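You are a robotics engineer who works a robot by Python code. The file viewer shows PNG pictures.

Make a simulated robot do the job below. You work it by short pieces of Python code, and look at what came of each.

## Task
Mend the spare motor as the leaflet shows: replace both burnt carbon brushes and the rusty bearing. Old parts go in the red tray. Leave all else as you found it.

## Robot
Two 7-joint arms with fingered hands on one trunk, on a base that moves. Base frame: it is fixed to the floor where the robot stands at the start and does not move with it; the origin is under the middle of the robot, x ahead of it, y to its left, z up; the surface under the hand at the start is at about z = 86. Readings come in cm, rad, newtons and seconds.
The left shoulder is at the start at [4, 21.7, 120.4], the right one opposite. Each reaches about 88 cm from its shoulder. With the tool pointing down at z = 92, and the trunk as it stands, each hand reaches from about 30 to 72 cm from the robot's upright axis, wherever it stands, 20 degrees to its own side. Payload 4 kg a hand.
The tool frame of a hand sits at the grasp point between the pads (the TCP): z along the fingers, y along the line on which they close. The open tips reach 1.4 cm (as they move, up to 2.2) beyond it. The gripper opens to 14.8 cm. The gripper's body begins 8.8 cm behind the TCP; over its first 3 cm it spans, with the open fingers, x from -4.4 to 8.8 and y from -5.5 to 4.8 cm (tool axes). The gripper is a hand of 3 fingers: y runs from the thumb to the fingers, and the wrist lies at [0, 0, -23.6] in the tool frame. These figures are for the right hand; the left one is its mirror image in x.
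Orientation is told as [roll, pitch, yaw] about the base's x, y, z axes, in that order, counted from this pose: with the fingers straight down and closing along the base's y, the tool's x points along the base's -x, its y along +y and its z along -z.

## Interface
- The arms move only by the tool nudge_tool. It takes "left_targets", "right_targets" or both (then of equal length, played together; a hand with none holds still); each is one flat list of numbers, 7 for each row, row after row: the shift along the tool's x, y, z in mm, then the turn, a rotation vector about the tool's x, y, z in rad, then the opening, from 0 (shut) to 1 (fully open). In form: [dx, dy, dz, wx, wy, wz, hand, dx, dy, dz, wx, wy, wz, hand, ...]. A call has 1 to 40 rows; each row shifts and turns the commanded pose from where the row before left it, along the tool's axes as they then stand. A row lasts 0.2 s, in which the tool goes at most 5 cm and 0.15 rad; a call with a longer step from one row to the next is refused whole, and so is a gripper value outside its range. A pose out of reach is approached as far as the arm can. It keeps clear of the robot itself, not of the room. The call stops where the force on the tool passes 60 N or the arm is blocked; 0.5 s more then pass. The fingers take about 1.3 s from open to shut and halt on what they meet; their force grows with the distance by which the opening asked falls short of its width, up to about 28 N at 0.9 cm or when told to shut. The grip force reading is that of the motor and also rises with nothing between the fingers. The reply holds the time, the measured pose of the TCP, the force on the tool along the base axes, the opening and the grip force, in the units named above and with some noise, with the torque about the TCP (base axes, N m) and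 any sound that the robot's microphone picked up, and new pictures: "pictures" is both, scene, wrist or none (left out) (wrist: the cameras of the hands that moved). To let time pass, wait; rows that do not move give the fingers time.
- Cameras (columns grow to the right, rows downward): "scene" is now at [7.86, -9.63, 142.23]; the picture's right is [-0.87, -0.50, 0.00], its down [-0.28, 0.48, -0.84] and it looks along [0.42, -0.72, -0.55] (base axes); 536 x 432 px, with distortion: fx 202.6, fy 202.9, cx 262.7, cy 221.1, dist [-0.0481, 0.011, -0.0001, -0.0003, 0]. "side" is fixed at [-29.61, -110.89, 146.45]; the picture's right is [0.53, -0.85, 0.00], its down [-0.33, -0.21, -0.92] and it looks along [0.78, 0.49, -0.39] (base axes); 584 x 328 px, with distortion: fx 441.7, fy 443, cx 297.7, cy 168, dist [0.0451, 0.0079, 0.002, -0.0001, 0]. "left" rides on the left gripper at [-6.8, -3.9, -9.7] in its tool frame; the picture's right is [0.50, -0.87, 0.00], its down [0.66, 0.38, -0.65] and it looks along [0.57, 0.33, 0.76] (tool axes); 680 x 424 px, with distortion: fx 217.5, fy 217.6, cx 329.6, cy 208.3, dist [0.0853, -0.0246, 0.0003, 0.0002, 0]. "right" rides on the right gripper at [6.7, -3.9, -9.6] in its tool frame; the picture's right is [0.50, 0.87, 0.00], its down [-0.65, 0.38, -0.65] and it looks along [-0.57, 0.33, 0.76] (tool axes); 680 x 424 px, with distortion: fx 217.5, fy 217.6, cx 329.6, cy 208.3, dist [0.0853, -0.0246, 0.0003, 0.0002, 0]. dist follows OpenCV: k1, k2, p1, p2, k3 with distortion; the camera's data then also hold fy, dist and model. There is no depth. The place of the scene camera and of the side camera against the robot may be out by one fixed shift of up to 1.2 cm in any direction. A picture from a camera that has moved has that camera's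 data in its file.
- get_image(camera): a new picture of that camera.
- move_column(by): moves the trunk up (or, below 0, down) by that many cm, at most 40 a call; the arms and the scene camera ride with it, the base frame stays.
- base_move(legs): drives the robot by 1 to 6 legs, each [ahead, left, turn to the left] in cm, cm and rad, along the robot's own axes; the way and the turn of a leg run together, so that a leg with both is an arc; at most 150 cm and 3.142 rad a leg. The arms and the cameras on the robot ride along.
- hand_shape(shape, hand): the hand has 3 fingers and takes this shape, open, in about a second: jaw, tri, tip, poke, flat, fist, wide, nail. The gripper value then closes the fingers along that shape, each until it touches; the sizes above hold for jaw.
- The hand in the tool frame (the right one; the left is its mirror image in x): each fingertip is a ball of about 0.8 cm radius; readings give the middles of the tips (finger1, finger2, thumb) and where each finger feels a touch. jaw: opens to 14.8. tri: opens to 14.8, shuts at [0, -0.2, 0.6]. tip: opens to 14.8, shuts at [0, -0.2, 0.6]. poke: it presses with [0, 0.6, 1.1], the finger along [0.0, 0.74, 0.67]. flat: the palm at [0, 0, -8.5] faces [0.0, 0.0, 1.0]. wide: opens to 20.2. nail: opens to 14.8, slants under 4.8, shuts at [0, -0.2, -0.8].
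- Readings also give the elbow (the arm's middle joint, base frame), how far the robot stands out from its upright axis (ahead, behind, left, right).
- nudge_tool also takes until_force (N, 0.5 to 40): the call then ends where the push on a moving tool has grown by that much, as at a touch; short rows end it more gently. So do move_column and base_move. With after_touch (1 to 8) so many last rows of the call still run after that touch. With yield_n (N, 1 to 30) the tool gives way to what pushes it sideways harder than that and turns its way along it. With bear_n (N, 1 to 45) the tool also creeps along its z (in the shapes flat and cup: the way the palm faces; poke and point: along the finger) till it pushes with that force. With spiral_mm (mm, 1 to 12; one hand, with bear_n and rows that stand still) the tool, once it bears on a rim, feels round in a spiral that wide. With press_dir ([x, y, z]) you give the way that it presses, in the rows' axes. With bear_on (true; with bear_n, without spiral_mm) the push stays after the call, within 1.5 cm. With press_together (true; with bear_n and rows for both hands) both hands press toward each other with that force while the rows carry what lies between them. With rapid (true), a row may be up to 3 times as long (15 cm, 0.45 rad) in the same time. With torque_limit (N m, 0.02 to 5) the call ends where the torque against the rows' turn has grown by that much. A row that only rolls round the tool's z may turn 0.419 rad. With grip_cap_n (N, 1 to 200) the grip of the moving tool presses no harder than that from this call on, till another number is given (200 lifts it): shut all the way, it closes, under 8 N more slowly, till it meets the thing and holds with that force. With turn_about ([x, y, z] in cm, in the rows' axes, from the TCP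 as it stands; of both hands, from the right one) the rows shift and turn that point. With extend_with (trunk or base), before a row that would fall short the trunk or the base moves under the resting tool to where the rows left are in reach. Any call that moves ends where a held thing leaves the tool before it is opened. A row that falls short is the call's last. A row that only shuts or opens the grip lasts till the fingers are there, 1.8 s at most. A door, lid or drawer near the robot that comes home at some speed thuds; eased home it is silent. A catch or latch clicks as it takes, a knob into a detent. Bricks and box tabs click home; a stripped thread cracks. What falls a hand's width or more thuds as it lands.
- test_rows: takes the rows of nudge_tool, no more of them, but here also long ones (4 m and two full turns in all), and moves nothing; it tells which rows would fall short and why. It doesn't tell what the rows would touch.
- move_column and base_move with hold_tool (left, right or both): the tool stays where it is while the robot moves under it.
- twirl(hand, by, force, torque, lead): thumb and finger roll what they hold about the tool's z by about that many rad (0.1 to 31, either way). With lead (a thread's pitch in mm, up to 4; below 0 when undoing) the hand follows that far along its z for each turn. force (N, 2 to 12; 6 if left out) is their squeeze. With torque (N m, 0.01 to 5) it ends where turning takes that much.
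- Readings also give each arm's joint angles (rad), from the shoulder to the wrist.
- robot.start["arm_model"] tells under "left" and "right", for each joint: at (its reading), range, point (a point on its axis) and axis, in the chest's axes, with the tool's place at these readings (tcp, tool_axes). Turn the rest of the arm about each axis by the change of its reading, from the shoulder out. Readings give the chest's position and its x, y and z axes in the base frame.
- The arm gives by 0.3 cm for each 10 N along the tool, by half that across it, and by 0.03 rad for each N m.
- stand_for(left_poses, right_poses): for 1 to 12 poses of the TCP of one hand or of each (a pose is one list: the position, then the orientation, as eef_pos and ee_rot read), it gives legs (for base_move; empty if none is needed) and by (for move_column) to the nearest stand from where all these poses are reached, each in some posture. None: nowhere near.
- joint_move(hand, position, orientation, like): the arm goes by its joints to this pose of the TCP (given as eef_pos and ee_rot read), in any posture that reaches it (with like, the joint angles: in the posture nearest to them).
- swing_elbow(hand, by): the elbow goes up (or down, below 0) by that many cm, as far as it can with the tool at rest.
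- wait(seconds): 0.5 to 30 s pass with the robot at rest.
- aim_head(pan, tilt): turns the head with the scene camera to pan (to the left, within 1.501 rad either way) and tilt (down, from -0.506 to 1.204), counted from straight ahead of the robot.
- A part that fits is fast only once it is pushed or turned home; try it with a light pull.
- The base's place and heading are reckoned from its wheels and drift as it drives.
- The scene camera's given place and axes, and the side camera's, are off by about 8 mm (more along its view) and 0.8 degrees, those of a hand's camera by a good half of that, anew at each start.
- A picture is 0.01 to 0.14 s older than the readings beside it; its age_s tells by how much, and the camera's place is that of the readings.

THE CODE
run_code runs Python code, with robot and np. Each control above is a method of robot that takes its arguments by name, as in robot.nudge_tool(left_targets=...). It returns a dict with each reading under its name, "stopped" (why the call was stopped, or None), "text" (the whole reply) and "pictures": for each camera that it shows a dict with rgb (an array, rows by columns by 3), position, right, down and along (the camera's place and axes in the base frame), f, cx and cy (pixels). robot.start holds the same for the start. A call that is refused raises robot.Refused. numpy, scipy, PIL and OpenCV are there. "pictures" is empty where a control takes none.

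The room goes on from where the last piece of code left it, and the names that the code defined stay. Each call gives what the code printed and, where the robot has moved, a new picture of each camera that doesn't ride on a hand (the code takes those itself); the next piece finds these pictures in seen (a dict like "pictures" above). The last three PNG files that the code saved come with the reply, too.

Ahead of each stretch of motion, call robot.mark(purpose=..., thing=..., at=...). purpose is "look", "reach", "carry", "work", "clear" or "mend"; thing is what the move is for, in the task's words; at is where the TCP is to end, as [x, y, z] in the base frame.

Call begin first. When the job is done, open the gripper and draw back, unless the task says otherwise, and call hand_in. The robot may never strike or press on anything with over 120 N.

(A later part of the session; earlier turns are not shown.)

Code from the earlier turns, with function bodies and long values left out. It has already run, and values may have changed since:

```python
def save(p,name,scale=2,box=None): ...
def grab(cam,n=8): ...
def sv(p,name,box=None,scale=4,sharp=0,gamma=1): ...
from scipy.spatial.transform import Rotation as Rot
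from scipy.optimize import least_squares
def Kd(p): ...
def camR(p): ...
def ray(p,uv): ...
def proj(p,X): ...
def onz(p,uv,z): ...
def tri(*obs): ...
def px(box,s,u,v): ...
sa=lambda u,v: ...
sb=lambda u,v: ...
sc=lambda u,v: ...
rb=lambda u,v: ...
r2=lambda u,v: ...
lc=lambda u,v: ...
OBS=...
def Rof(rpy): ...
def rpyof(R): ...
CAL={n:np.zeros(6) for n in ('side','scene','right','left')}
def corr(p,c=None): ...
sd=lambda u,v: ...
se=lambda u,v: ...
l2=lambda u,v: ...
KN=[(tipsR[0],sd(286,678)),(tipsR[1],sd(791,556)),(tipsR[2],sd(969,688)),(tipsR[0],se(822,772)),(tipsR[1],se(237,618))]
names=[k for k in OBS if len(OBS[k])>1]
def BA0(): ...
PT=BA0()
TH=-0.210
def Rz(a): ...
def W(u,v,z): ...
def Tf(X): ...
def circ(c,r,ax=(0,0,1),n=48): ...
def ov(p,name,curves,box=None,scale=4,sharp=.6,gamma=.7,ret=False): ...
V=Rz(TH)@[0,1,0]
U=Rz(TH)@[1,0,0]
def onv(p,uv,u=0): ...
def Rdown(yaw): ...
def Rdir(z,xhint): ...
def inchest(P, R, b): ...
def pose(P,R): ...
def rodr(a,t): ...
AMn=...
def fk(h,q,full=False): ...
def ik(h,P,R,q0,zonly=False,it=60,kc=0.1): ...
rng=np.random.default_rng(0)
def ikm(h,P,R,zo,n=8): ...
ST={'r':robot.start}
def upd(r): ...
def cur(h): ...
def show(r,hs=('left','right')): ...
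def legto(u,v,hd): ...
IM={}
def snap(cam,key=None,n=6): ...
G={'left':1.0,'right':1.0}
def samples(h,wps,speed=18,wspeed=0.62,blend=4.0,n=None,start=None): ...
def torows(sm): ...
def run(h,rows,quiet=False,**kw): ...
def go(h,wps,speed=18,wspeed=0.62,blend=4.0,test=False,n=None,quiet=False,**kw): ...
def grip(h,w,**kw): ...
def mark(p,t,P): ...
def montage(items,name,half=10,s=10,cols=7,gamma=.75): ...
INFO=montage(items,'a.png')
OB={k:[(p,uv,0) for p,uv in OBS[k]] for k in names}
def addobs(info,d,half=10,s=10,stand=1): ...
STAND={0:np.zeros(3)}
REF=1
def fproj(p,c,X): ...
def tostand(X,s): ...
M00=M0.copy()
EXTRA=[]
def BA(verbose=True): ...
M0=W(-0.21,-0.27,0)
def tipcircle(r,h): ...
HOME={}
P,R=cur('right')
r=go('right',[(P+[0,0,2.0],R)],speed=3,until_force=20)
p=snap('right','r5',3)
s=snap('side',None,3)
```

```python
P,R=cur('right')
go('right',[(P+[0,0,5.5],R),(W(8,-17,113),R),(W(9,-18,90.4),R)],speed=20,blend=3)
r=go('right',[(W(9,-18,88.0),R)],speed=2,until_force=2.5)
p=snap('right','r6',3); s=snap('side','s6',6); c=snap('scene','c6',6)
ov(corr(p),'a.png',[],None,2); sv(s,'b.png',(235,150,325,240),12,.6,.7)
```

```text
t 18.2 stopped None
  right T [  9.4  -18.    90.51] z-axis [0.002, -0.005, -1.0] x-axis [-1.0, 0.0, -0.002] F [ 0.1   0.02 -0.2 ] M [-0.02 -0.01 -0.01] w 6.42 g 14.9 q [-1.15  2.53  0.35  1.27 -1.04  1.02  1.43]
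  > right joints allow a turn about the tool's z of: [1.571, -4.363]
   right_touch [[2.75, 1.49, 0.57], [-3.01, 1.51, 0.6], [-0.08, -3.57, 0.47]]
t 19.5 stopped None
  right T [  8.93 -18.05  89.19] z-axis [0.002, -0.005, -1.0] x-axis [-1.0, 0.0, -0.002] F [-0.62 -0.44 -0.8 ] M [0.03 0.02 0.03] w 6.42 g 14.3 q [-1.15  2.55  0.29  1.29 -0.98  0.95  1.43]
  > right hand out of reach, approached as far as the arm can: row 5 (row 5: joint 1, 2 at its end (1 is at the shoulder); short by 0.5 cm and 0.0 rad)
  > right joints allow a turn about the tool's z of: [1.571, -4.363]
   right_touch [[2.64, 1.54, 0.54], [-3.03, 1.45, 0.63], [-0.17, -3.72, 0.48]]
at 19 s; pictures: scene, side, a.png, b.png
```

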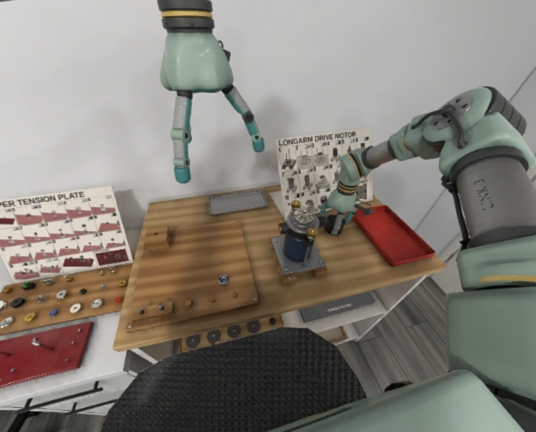

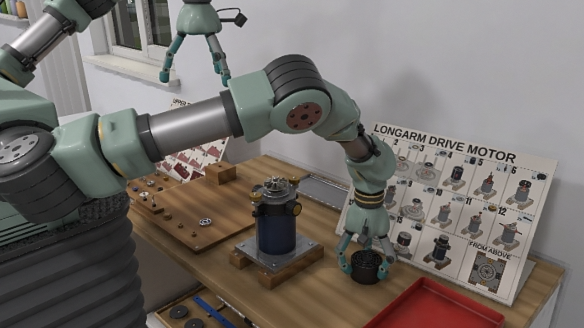

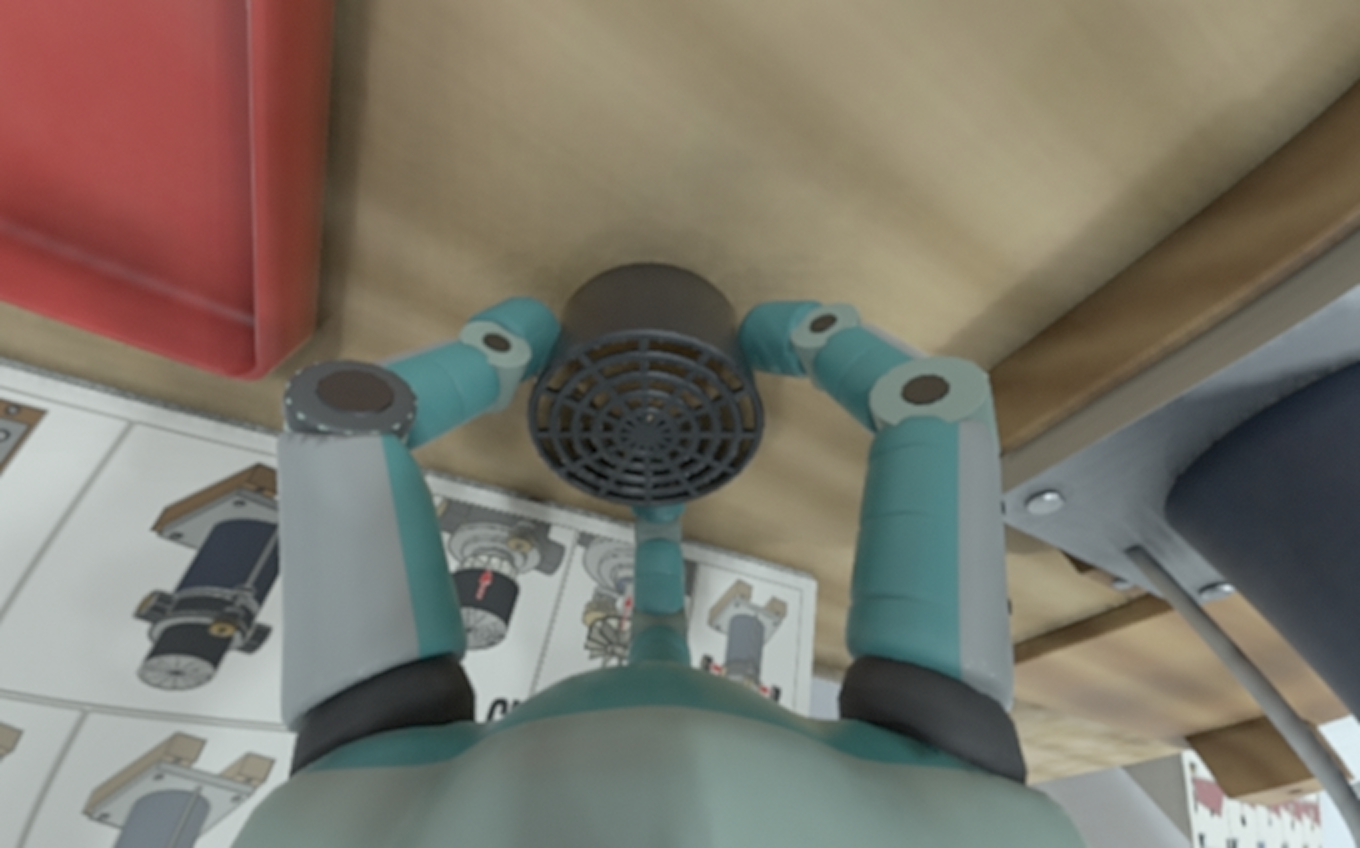

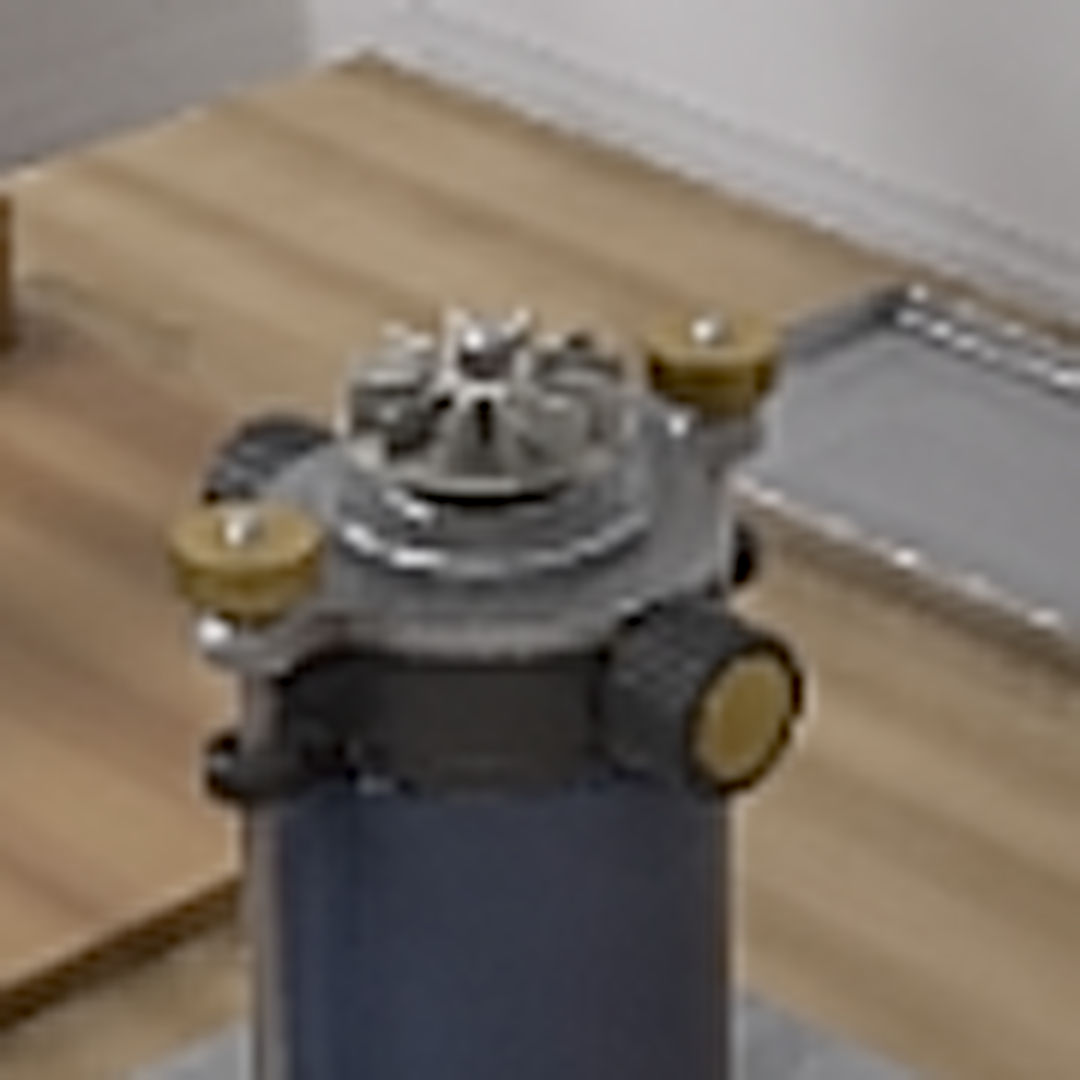

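```python
P,R=cur('right')
for t in [(7,-18.5),(6,-19),(8,-20)]:
    go('right',[(W(*t,89.2),R),(W(*t,88.0),R)],speed=3,blend=.5,test=True)
print(ST['r']['chest position'],ST['r']['trunk travel left (down, up)'])
```

```text
7 every row is in reach
right fingertips at the last pose, as now bent (base frame): [[41.0, -78.3, 87.5], [47.4, -79.6, 87.5], [42.8, -84.7, 87.6]]
9 every row is in reach
right fingertips at the last pose, as now bent (base frame): [[39.9, -78.6, 87.5], [46.3, -79.8, 87.5], [41.7, -85.0, 87.5]]
7 every row is in reach
right fingertips at the last pose, as now bent (base frame): [[41.7, -80.0, 87.5], [48.0, -81.2, 87.5], [43.5, -86.4, 87.5]]
[0.09, -29.2, 120.62] [-37.5, 13.1]
at 19 s; pictures: scene, side
```

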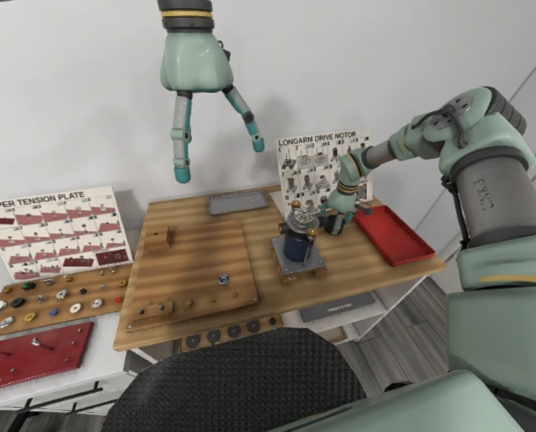

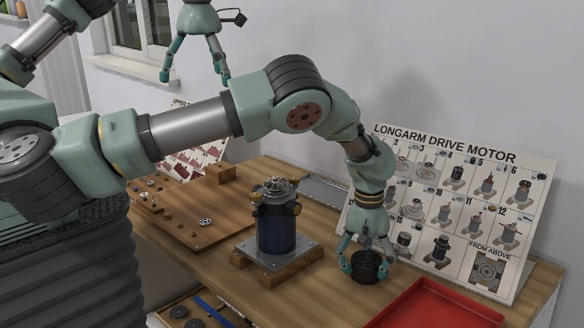

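```python
P,R=cur('right')
r=go('right',[(W(7.2,-18.5,89.2),R),(W(7.2,-18.5,87.9),R)],speed=2.5,blend=.4,until_force=3)
```

```text
t 21.5 stopped stopped in row 8 (right hand): the force on the tool changed by as much as was asked; the commanded pose now lies on the row's line, as far along as the tool got
  right T [  7.17 -18.48  88.85] z-axis [0.002, -0.005, -1.0] x-axis [-1.0, 0.0, -0.002] F [-0.2  -0.04  1.3 ] M [-0.06 -0.04 -0.01] w 6.42 g 15.2 q [-1.11  2.51  0.29  1.38 -1.04  0.91  1.5 ]
  > right joints allow a turn about the tool's z of: [1.571, -4.538]
  > stopped in row 8 (right hand): the force on the tool changed by as much as was asked; the commanded pose now lies on the row's line, as far along as the tool got
   right_touch [[2.7, 1.35, 0.42], [-2.93, 1.48, 0.53], [-0.13, -3.72, 0.47]]
at 22 s; pictures: scene, side
```

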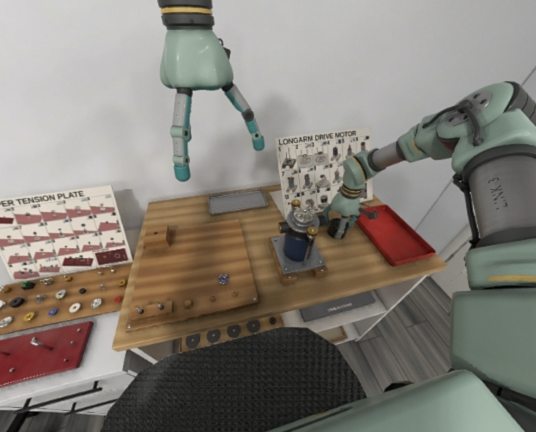

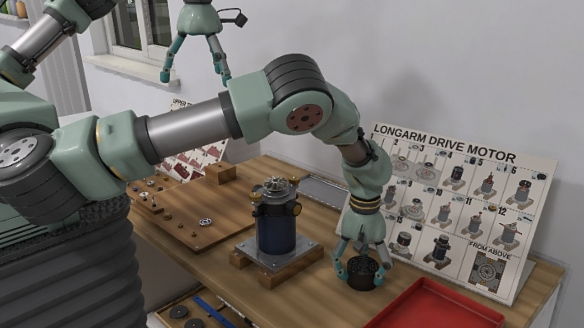

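```python
HOME['cover_park']=cur('right')
def chest():
    r=ST['r']; return np.array(r['chest position']),Rot.from_matrix(np.array(r['chest axes']).T).as_matrix()
print(np.array(ST['r']['chest axes']))
def chest():
    r=ST['r']; return np.array(r['chest position']),Rz(r['robot x, y, heading'][2])
def tochest(P,R,dz=0):
    c,Rc=chest(); return Rc.T@(P-c-[0,0,dz]),Rc.T@R
print(fk('right',ST['r']['right_joint angles'])[0],tochest(*cur('right'))[0])
def margin(h,q): rg=AMn[h]['rg']; return np.minimum(q-rg[:,0],rg[:,1]-q)
def allsol(h,P,R,zo=False,n=40,dz=0):
    out={}
    for i in range(n):
        rg=AMn[h]['rg']; q0=rg[:,0]+(rg[:,1]-rg[:,0])*rng.uniform(.1,.9,7)
        q,e=ik(h,*tochest(P,R,dz),q0,zo,60,kc=.25)
        if e<.1:
            key=(q[1]>1.57,q[5]>0,q[2]>0); m=margin(h,q)[:6].min()
            if key not in out or m>out[key][1]: out[key]=(q,m,fk(h,q,True)[2][3])
    return out
for nm,P,R in [('fan',W(0,0,106),Rdown(0)),('cap',W(0,-5.5,101.6),Rdir(V,-U)),('capout',W(0,-13,101.6),Rdir(V,-U)),('park',W(-8,-16,88),Rdown(0)),('tray',W(-2,-34,89),Rdown(0)),('rack',W(-8.4,39.6,91),Rdown(0)),('brg',W(-3.3,23.4,88.5),Rdown(0))]:
    print(nm)
    for k,(q,m,e) in sorted(allsol('right',P,R,True).items()): print('   ',[int(x) for x in k],q,round(m,2),e)
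```

```text
[[ 0.98 -0.21 -0.01]
 [ 0.21  0.98  0.  ]
 [ 0.   -0.    1.  ]]
[ 53.32 -41.2  -30.71] [ 53.44 -41.41 -31.5 ]
fan
    [0, 0, 0] [ 1.89  0.8  -1.74  1.87  2.42 -1.91  0.95] 0.44 [ 29.89 -45.5    8.55]
    [0, 1, 0] [ 1.93  0.79 -1.8   1.86 -1.9   1.86 -1.17] 0.65 [ 29.69 -45.37   9.51]
    [1, 1, 1] [-0.86  2.49  0.81  1.87 -1.49  1.4   0.97] 0.08 [ 27.92 -41.84  18.41]
cap
    [0, 0, 0] [ 1.35  1.1  -1.91  1.26 -2.46 -1.73  1.36] 0.41 [ 22.04 -52.68  -4.83]
    [0, 1, 0] [ 1.02  1.11 -1.36  1.26 -0.62  1.72 -0.64] 1.14 [ 20.04 -52.83  -9.09]
capout
    [0, 0, 0] [ 1.25  1.08 -1.77  0.94 -2.31 -2.13 -1.37] 0.56 [ 22.16 -52.3   -6.51]
    [0, 1, 0] [ 1.02  1.08 -1.32  0.94 -0.85  2.14  0.81] 0.73 [ 20.91 -52.27  -9.39]
park
    [0, 0, 0] [ 0.94  1.25 -1.11  2.03  1.93 -1.85 -1.36] 0.49 [ 15.72 -55.28  -6.87]
    [0, 0, 1] [ 1.69 -0.29  2.03  2.02 -1.11 -1.34 -0.87] 0.11 [ 39.26 -13.62   3.09]
    [0, 1, 0] [ 1.33  1.28 -1.59  2.02 -2.24  1.65 -1.26] 0.49 [ 16.6  -55.53  -2.96]
    [0, 1, 1] [ 1.67 -0.3   2.01  2.03  1.28  1.37 -0.29] 0.11 [ 39.25 -13.37   2.55]
    [1, 0, 1] [-0.92  2.2   0.26  2.03  1.87 -0.88  0.22] 0.23 [ 22.79 -50.55  11.34]
    [1, 1, 1] [-0.9   2.23  0.22  2.03 -1.7   0.83  0.77] 0.25 [ 23.34 -49.86  12.14]
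tray
    [0, 0, 0] [ 0.9   1.22 -0.86  1.33  1.97 -1.93 -1.29] 0.89 [ 16.37 -54.91  -7.45]
    [0, 0, 1] [ 1.54  0.16  1.8   1.33 -1.12 -1.6  -0.35] 0.56 [ 39.13 -30.14  -1.61]
    [0, 1, 0] [ 1.44  1.27 -1.67  1.33 -2.04  1.61  1.45] 0.83 [ 16.98 -55.47  -1.79]
    [0, 1, 1] [ 1.46  0.15  1.69  1.33  1.12  1.74 -1.35] 0.55 [ 39.03 -29.71  -4.05]
    [1, 0, 0] [-1.06  2.53 -0.39  1.33 -2.83 -0.77  1.67] 0.03 [ 30.39 -43.26  12.28]
    [1, 0, 1] [-1.05  2.06  0.38  1.33  2.36 -1.13 -1.29] 0.1 [ 20.77 -53.08   6.89]
    [1, 1, 1] [-0.99  2.17  0.15  1.33 -1.13  0.99  0.23] 0.16 [ 22.79 -51.28   9.22]
rack
    [0, 0, 0] [ 1.44 -0.2  -1.61  1.49  2.04 -1.87 -0.11] 0.2 [ 38.46 -11.21  -4.58]
    [0, 1, 0] [ 1.61 -0.23 -1.82  1.49 -1.97  1.57 -0.05] 0.18 [ 38.52 -10.4    0.98]
brg
    [0, 0, 0] [ 1.42  0.24 -1.65  1.77  1.97 -1.79 -0.28] 0.64 [ 39.38 -27.05  -5.33]
    [0, 1, 0] [ 1.59  0.2  -1.88  1.77 -2.05  1.51 -1.5 ] 0.6 [ 39.94 -25.98   0.08]
at 22 s; pictures: none, as the robot has not moved
```

```python
P,R=cur('right')
mark('clear','fan cover',P+[0,0,6])
grip('right',8.4,quiet=True)
mark('reach','fan',W(0,0,106))
go('right',[(P+[0,0,8],R),(W(4,-14,111.5),Rdown(0)),(W(0,0,111),Rdown(0),7.4)],speed=22,blend=4)
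p=snap('right','r7'); s=IM['s6']
mod=[circ(W(0,0,104.6),2.6),circ(W(0,0,105.9),2.6),circ(W(0,0,103.5),3.0),circ(W(0,0,103),4.3),circ(W(0,0,106.3),.4)]
ov(corr(p),'a.png',[],(230,60,430,260),6); ov(corr(p),'b.png',mod,(230,60,430,260),6)
def side_now(p):
    q=corr(p); s=STAND[0]; Rr=Rz(-s[2]); q['position']=Rr@(q['position']-M00-[s[0],s[1],0])+M00
    for k in('right','down','along'): q[k]=Rr@q[k]
    return q
ov(side_now(s),'c.png',mod,(235,160,325,240),12)
```

```text
t 25.3 stopped None
  right T [ -0.22   0.13 111.02] z-axis [0.001, 0.006, -1.0] x-axis [-1.0, -0.002, -0.001] F [-0.47  0.31  0.7 ] M [0.01 0.01 0.01] w 7.41 g 0.0 q [-0.76  2.5   0.84  1.82 -1.44  1.53  1.98]
  > right joints allow a turn about the tool's z of: [1.047, -4.887]
at 25 s; pictures: scene, side, a.png, b.png, c.png
```

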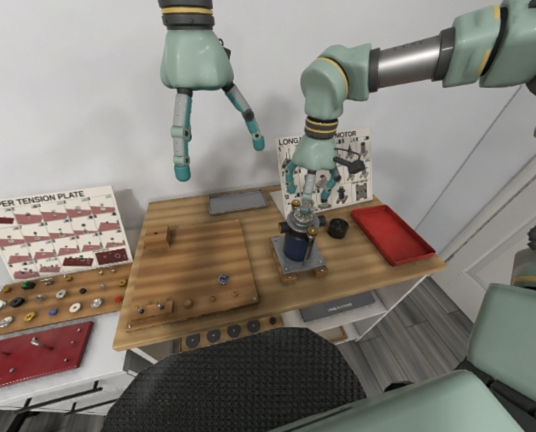

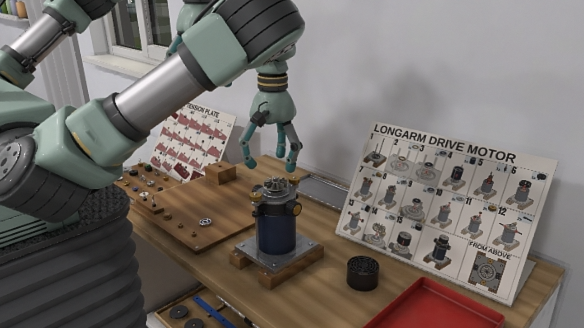

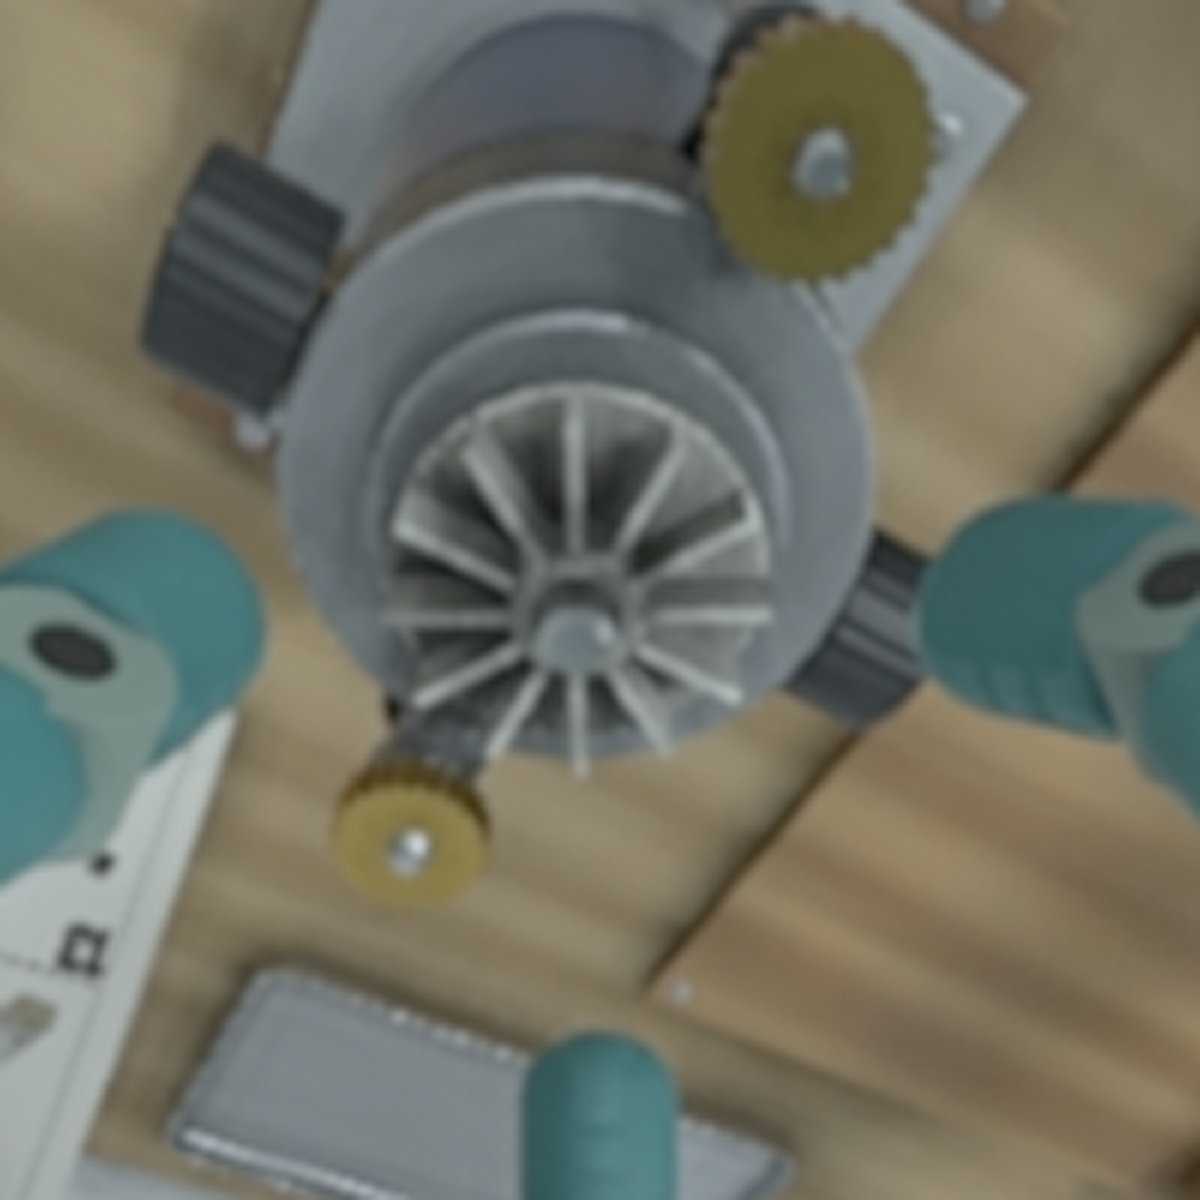

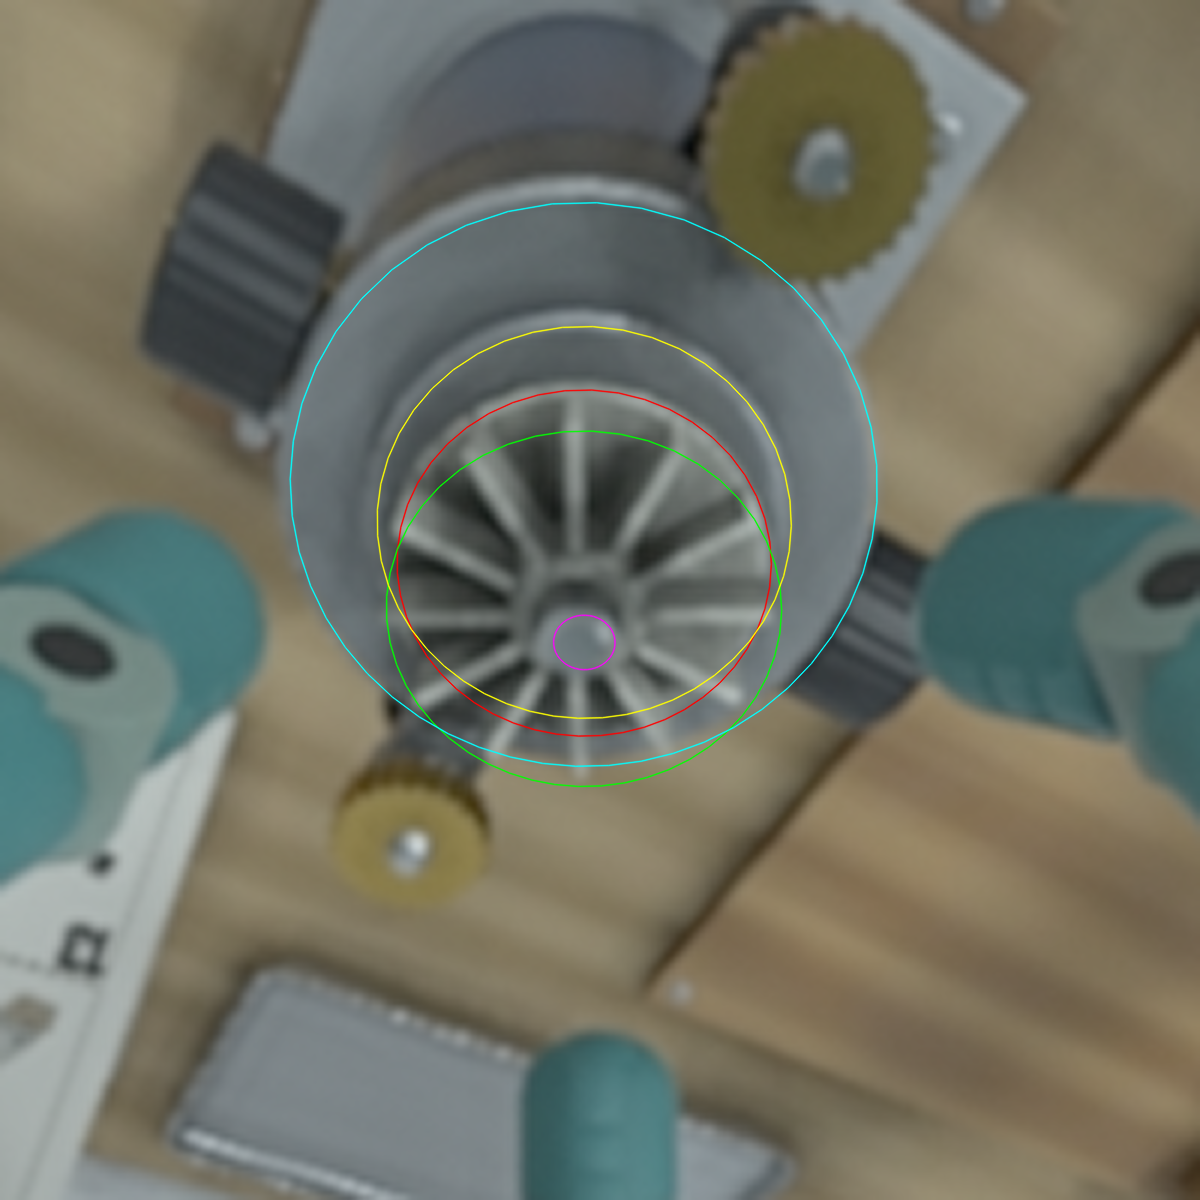

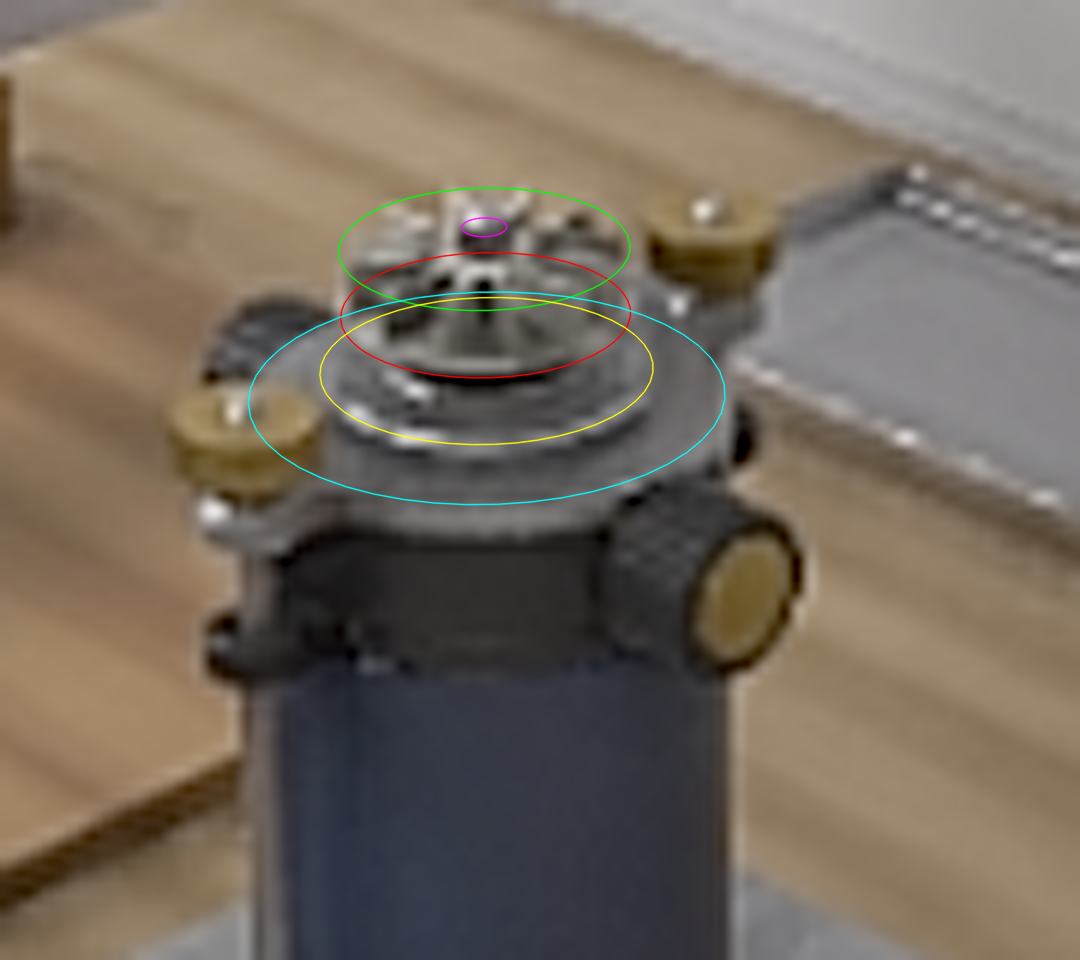

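```python
ps=[robot.get_image(camera='right')['pictures']['right'] for i in range(6)]
print(np.array([p['position'] for p in ps]),np.array([p['along'] for p in ps])*100)
R=Rdown(np.radians(15))
go('right',[(W(0,0,107.6),R,6.6),(W(0,0,105.85),R,6.6)],speed=9,blend=1)
r=grip('right',0,grip_cap_n=12); print(r['right_fingertips'],tipcircle(r,'right'))
HOME['fan']=(cur('right'),tipcircle(r,'right'))
p=snap('right','r8',4); ov(corr(p),'a.png',[],(200,90,460,310),5)
```

```text
[[ 33.12 -63.45 120.73]
 [ 33.12 -63.45 120.73]
 [ 33.12 -63.45 120.73]
 [ 33.12 -63.45 120.73]
 [ 33.12 -63.45 120.73]
 [ 33.12 -63.45 120.73]] [[ 62.21  20.59 -75.53]
 [ 62.21  20.59 -75.53]
 [ 62.21  20.59 -75.53]
 [ 62.21  20.59 -75.53]
 [ 62.21  20.59 -75.53]
 [ 62.21  20.59 -75.53]]
t 26.6 stopped None
  right T [  0.11  -0.14 105.73] z-axis [-0.002, 0.004, -1.0] x-axis [-0.966, -0.258, 0.001] F [ 0.15  0.24 -0.7 ] M [ 0.02 -0.02  0.01] w 6.52 g 0.1 q [-0.86  2.48  0.83  1.87 -1.51  1.42  1.82]
  > right joints allow a turn about the tool's z of: [1.222, -4.712]
t 27.9 stopped None
  right T [  0.11  -0.12 105.73] z-axis [-0.002, 0.004, -1.0] x-axis [-0.966, -0.258, 0.001] F [-0.88 -0.19  0.6 ] M [-0.02  0.01 -0.01] w 4.44 g 12.2 q [-0.86  2.48  0.83  1.87 -1.5   1.42  1.82]
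  > right joints allow a turn about the tool's z of: [1.222, -4.712]
   right_touch [[2.25, 1.26, 0.61], [-2.22, 1.34, 0.64], [0.02, -2.4, 0.63]]
[[2.79, 1.61, 0.58], [-2.61, 1.48, 0.61], [0.01, -2.9, 0.57]] (array([0.12, 0.14, 0.59]), np.float64(3.0437972964923614))
at 28 s; pictures: scene, side, a.png
```

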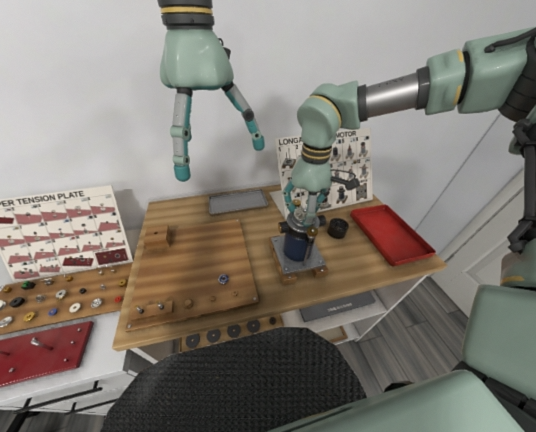

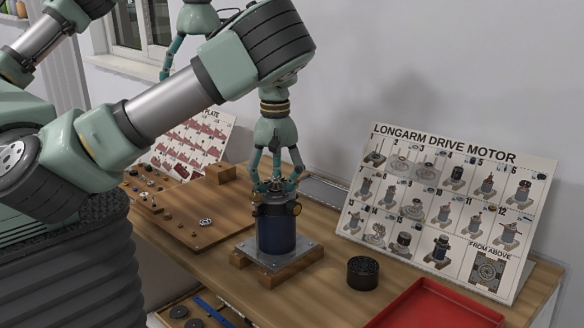

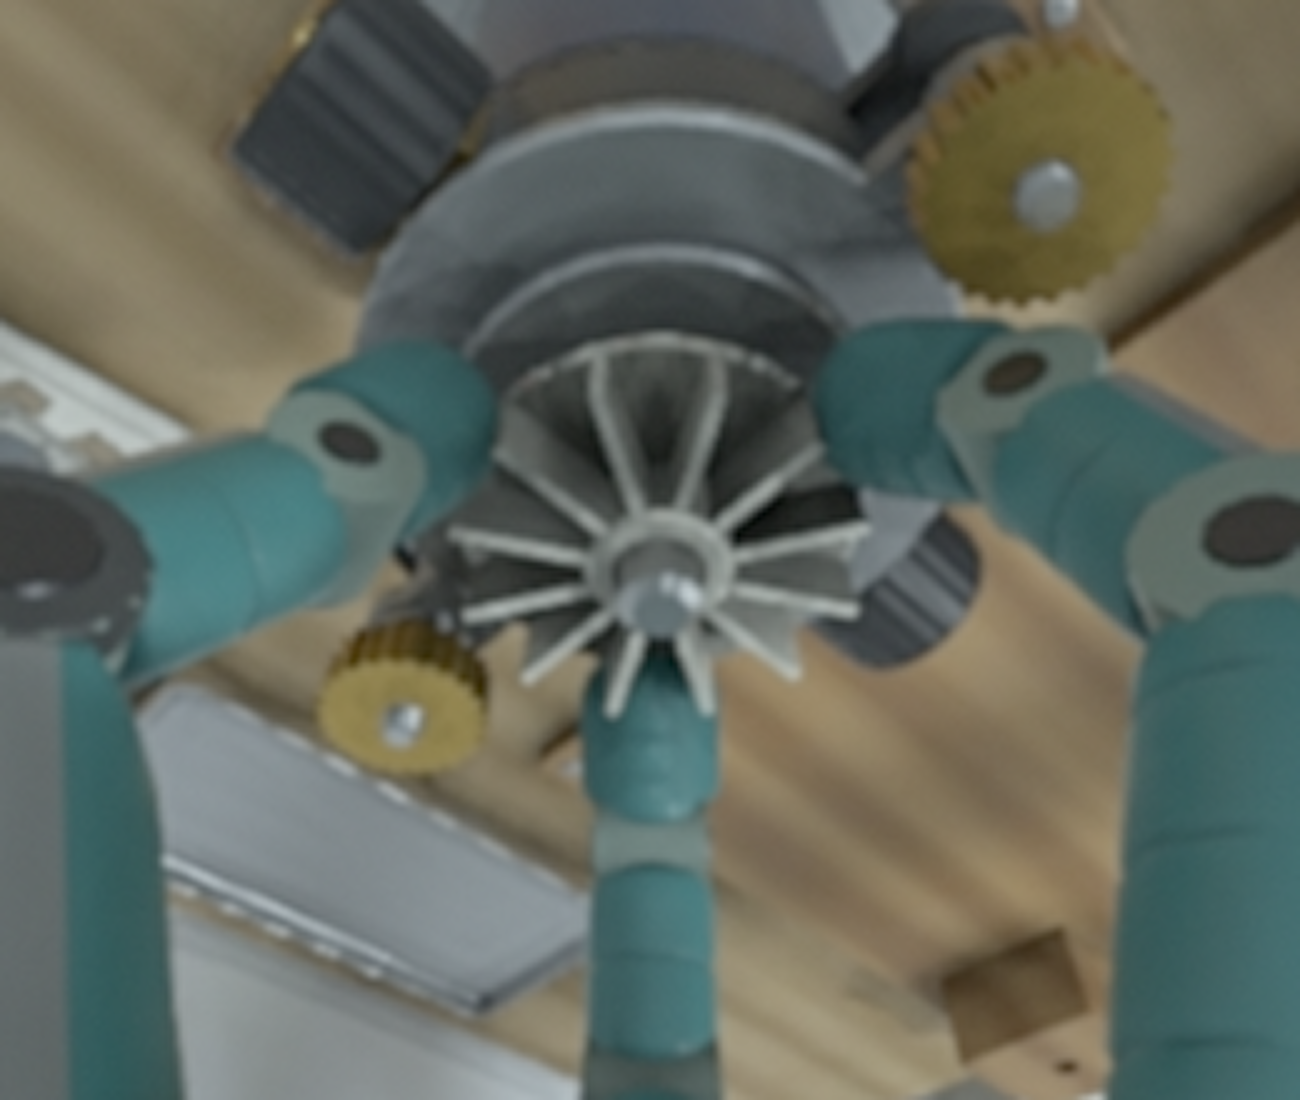

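```python
CMD={h:cur(h) for h in ('left','right')}
def applyrows(PR,rows):
    P,R=PR[0].copy(),PR[1].copy()
    for i in range(0,len(rows),7):
        P=P+R@np.array(rows[i:i+3])/10; R=R@Rot.from_rotvec(rows[i+3:i+6]).as_matrix()
    return P,R
def run(h,rows,quiet=False,**kw):
    for i in range(0,len(rows),280):
        rr=rows[i:i+280]
        r=upd(robot.nudge_tool(**{h+'_targets':rr},**kw)); G[h]=rr[-1]
        if r['stopped'] or any(k in kw for k in('bear_n','yield_n')) or 'out of reach' in r['text']: CMD[h]=cur(h); break
        CMD[h]=applyrows(CMD[h],rr)
    if not quiet:
        show(r,[h]); print('   meas-cmd',(cur(h)[0]-CMD[h][0])@Rz(TH),Rot.from_matrix(cur(h)[1]@CMD[h][1].T).as_rotvec()@Rz(TH)*1000)
    return r
def go(h,wps,speed=18,wspeed=0.62,blend=4.0,test=False,n=None,quiet=False,meas=False,**kw):
    s=cur(h) if meas else CMD[h]
    rows=torows(samples(h,wps,speed,wspeed,blend,n,start=(s[0],s[1],G[h])))
    if test: print(len(rows)//7,robot.test_rows(**{h+'_targets':rows[:280]})['text']); return
    return run(h,rows,quiet,**kw)
P,R=CMD['right']
mark('carry','fan',W(-7,-20,87))
r=go('right',[(P+[0,0,2.6],R)],speed=3,until_force=16); print(r['right_fingertips'])
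p=snap('right','r9',4); s=snap('side',None,4)
ov(corr(p),'a.png',[],(200,90,460,310),5); sv(s,'b.png',(235,140,325,230),11,.6,.7)
```

```text
t 29.9 stopped None
  right T [  0.09  -0.18 108.43] z-axis [-0.002, 0.004, -1.0] x-axis [-0.966, -0.258, 0.001] F [-0.15 -0.24  1.  ] M [-0.02 -0.02  0.01] w 4.43 g 12.0 q [-0.81  2.49  0.83  1.84 -1.47  1.47  1.76]
  > right joints allow a turn about the tool's z of: [1.222, -4.712]
   right_touch [[2.29, 1.35, 0.58], [-2.18, 1.35, 0.66], [0.0, -2.38, 0.62]]
   meas-cmd [-0.02 -0.06  0.1 ] [0. 0. 0.]
[[2.69, 1.62, 0.63], [-2.61, 1.48, 0.61], [0.01, -2.9, 0.57]]
at 30 s; pictures: scene, side, a.png, b.png
```

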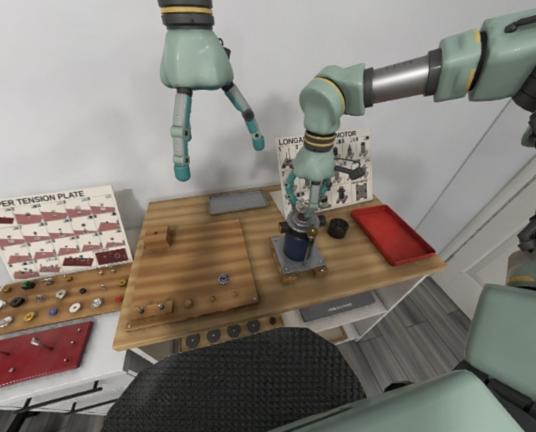

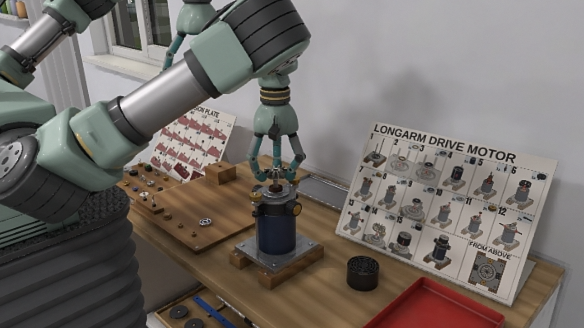

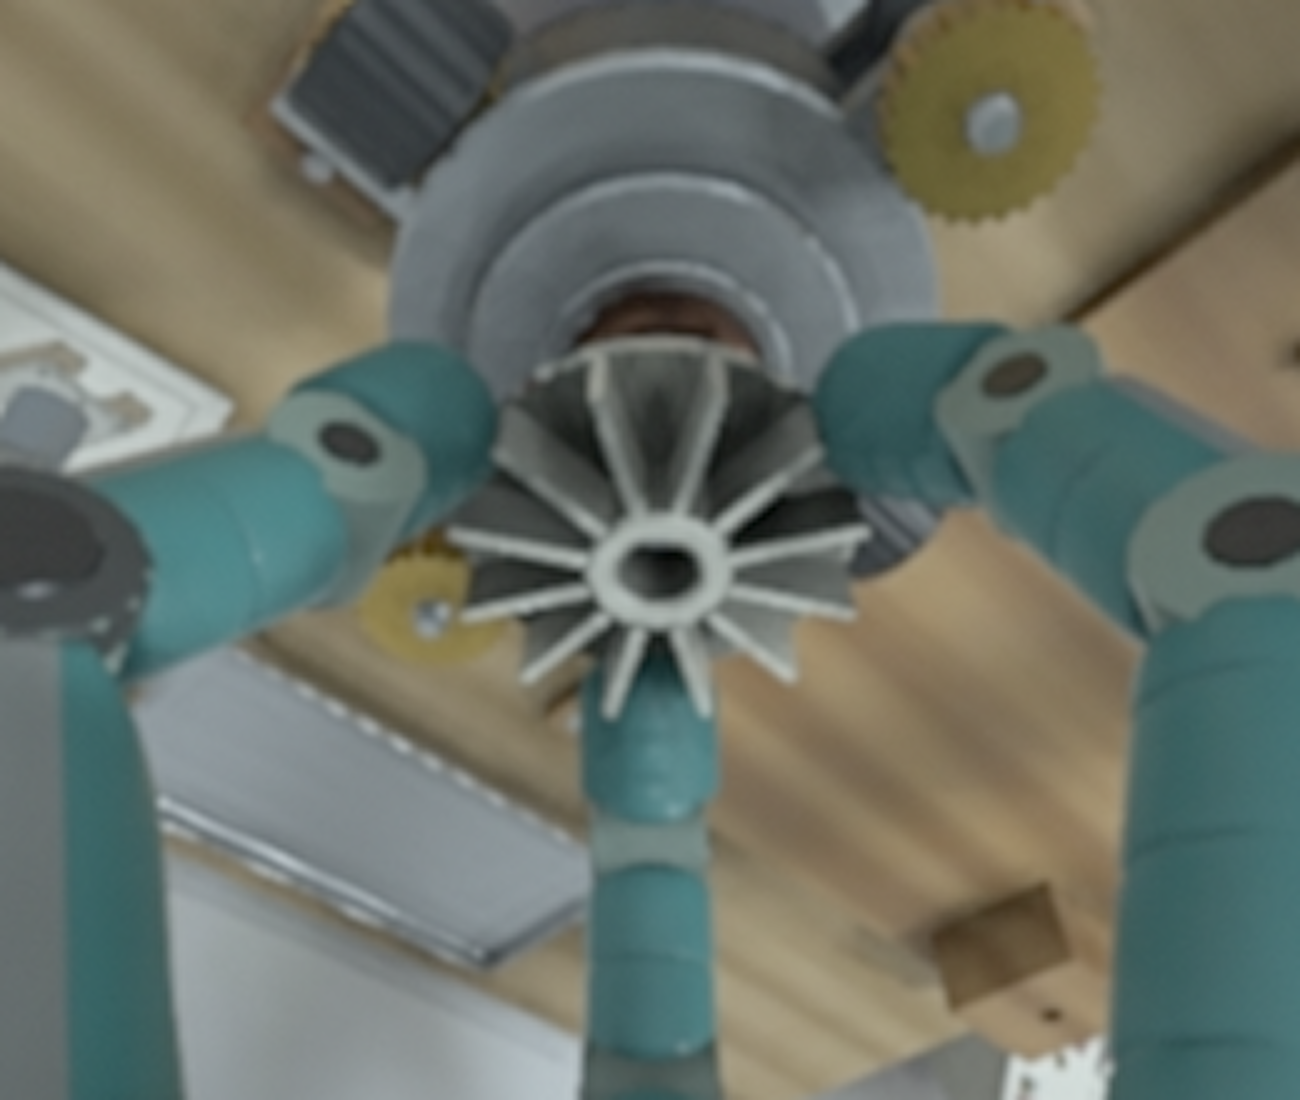

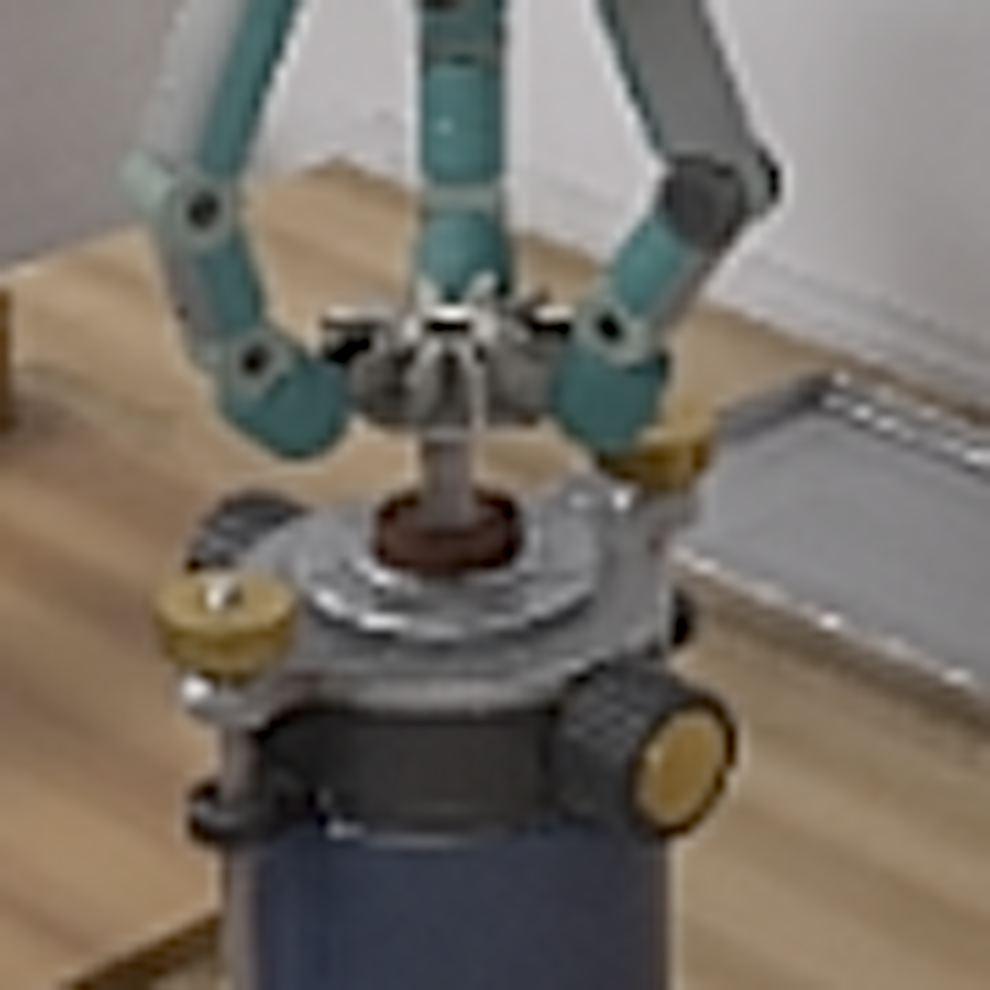

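```python
ov(corr(IM['r9']),'c.png',[],(305,180,360,230),20)
P,R=CMD['right']
wp=[(P+[0,0,2.5],R),(W(-2,-18,110),R),(W(-2,-22,88.5),R)]
rows=torows(samples('right',wp+[(W(-2,-22,86.5),R)],20,start=(P,R,G['right'])))
t=robot.test_rows(right_targets=rows)['text']; print(t)
if 'every row is in reach' in t:
    go('right',wp,speed=20,blend=4)
    r=go('right',[(W(-2,-22,86.5),R)],speed=1.8,until_force=2.5); print(r['right_fingertips'])
    s=snap('side','s10',8); c=snap('scene','c10',6)
    sv(s,'b.png',(245,165,310,220),18,.6,.7)
```

```text
every row is in reach
right fingertips at the last pose, as now bent (base frame): [[31.5, -81.0, 86.1], [36.8, -80.8, 86.1], [34.5, -85.3, 86.1]]
t 33.5 stopped None
  right T [ -1.67 -22.1   88.51] z-axis [-0.002, 0.004, -1.0] x-axis [-0.966, -0.258, 0.001] F [ 0.38 -0.33 -1.  ] M [0.02 0.02 0.05] w 4.43 g 12.1 q [-1.02  2.14  0.44  1.69 -1.59  1.07  1.45]
  > right joints allow a turn about the tool's z of: [1.571, -4.363]
   right_touch [[2.3, 1.26, 0.66], [-2.26, 1.33, 0.51], [-0.06, -2.38, 0.65]]
   meas-cmd [ 0.33 -0.1   0.01] [0. 0. 0.]
t 35.2 stopped stopped in row 6 (right hand): the force on the tool changed by as much as was asked; the commanded pose now lies on the row's line, as far along as the tool got
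  right T [ -1.77 -22.12  87.55] z-axis [-0.002, 0.005, -1.0] x-axis [-0.966, -0.258, 0.001] F [0.11 0.94 0.3 ] M [0.01 0.04 0.  ] w 4.43 g 12.4 q [-1.04  2.14  0.44  1.69 -1.59  1.04  1.47]
  > right joints allow a turn about the tool's z of: [1.571, -4.363]
  > stopped in row 6 (right hand): the force on the tool changed by as much as was asked; the commanded pose now lies on the row's line, as far along as the tool got
   right_touch [[2.32, 1.3, 0.62], [-2.22, 1.29, 0.62], [0.01, -2.4, 0.62]]
   meas-cmd [0. 0. 0.] [0. 0. 0.]
[[2.69, 1.62, 0.63], [-2.69, 1.48, 0.66], [0.01, -2.9, 0.57]]
at 35 s; pictures: scene, side, c.png, b.png
```

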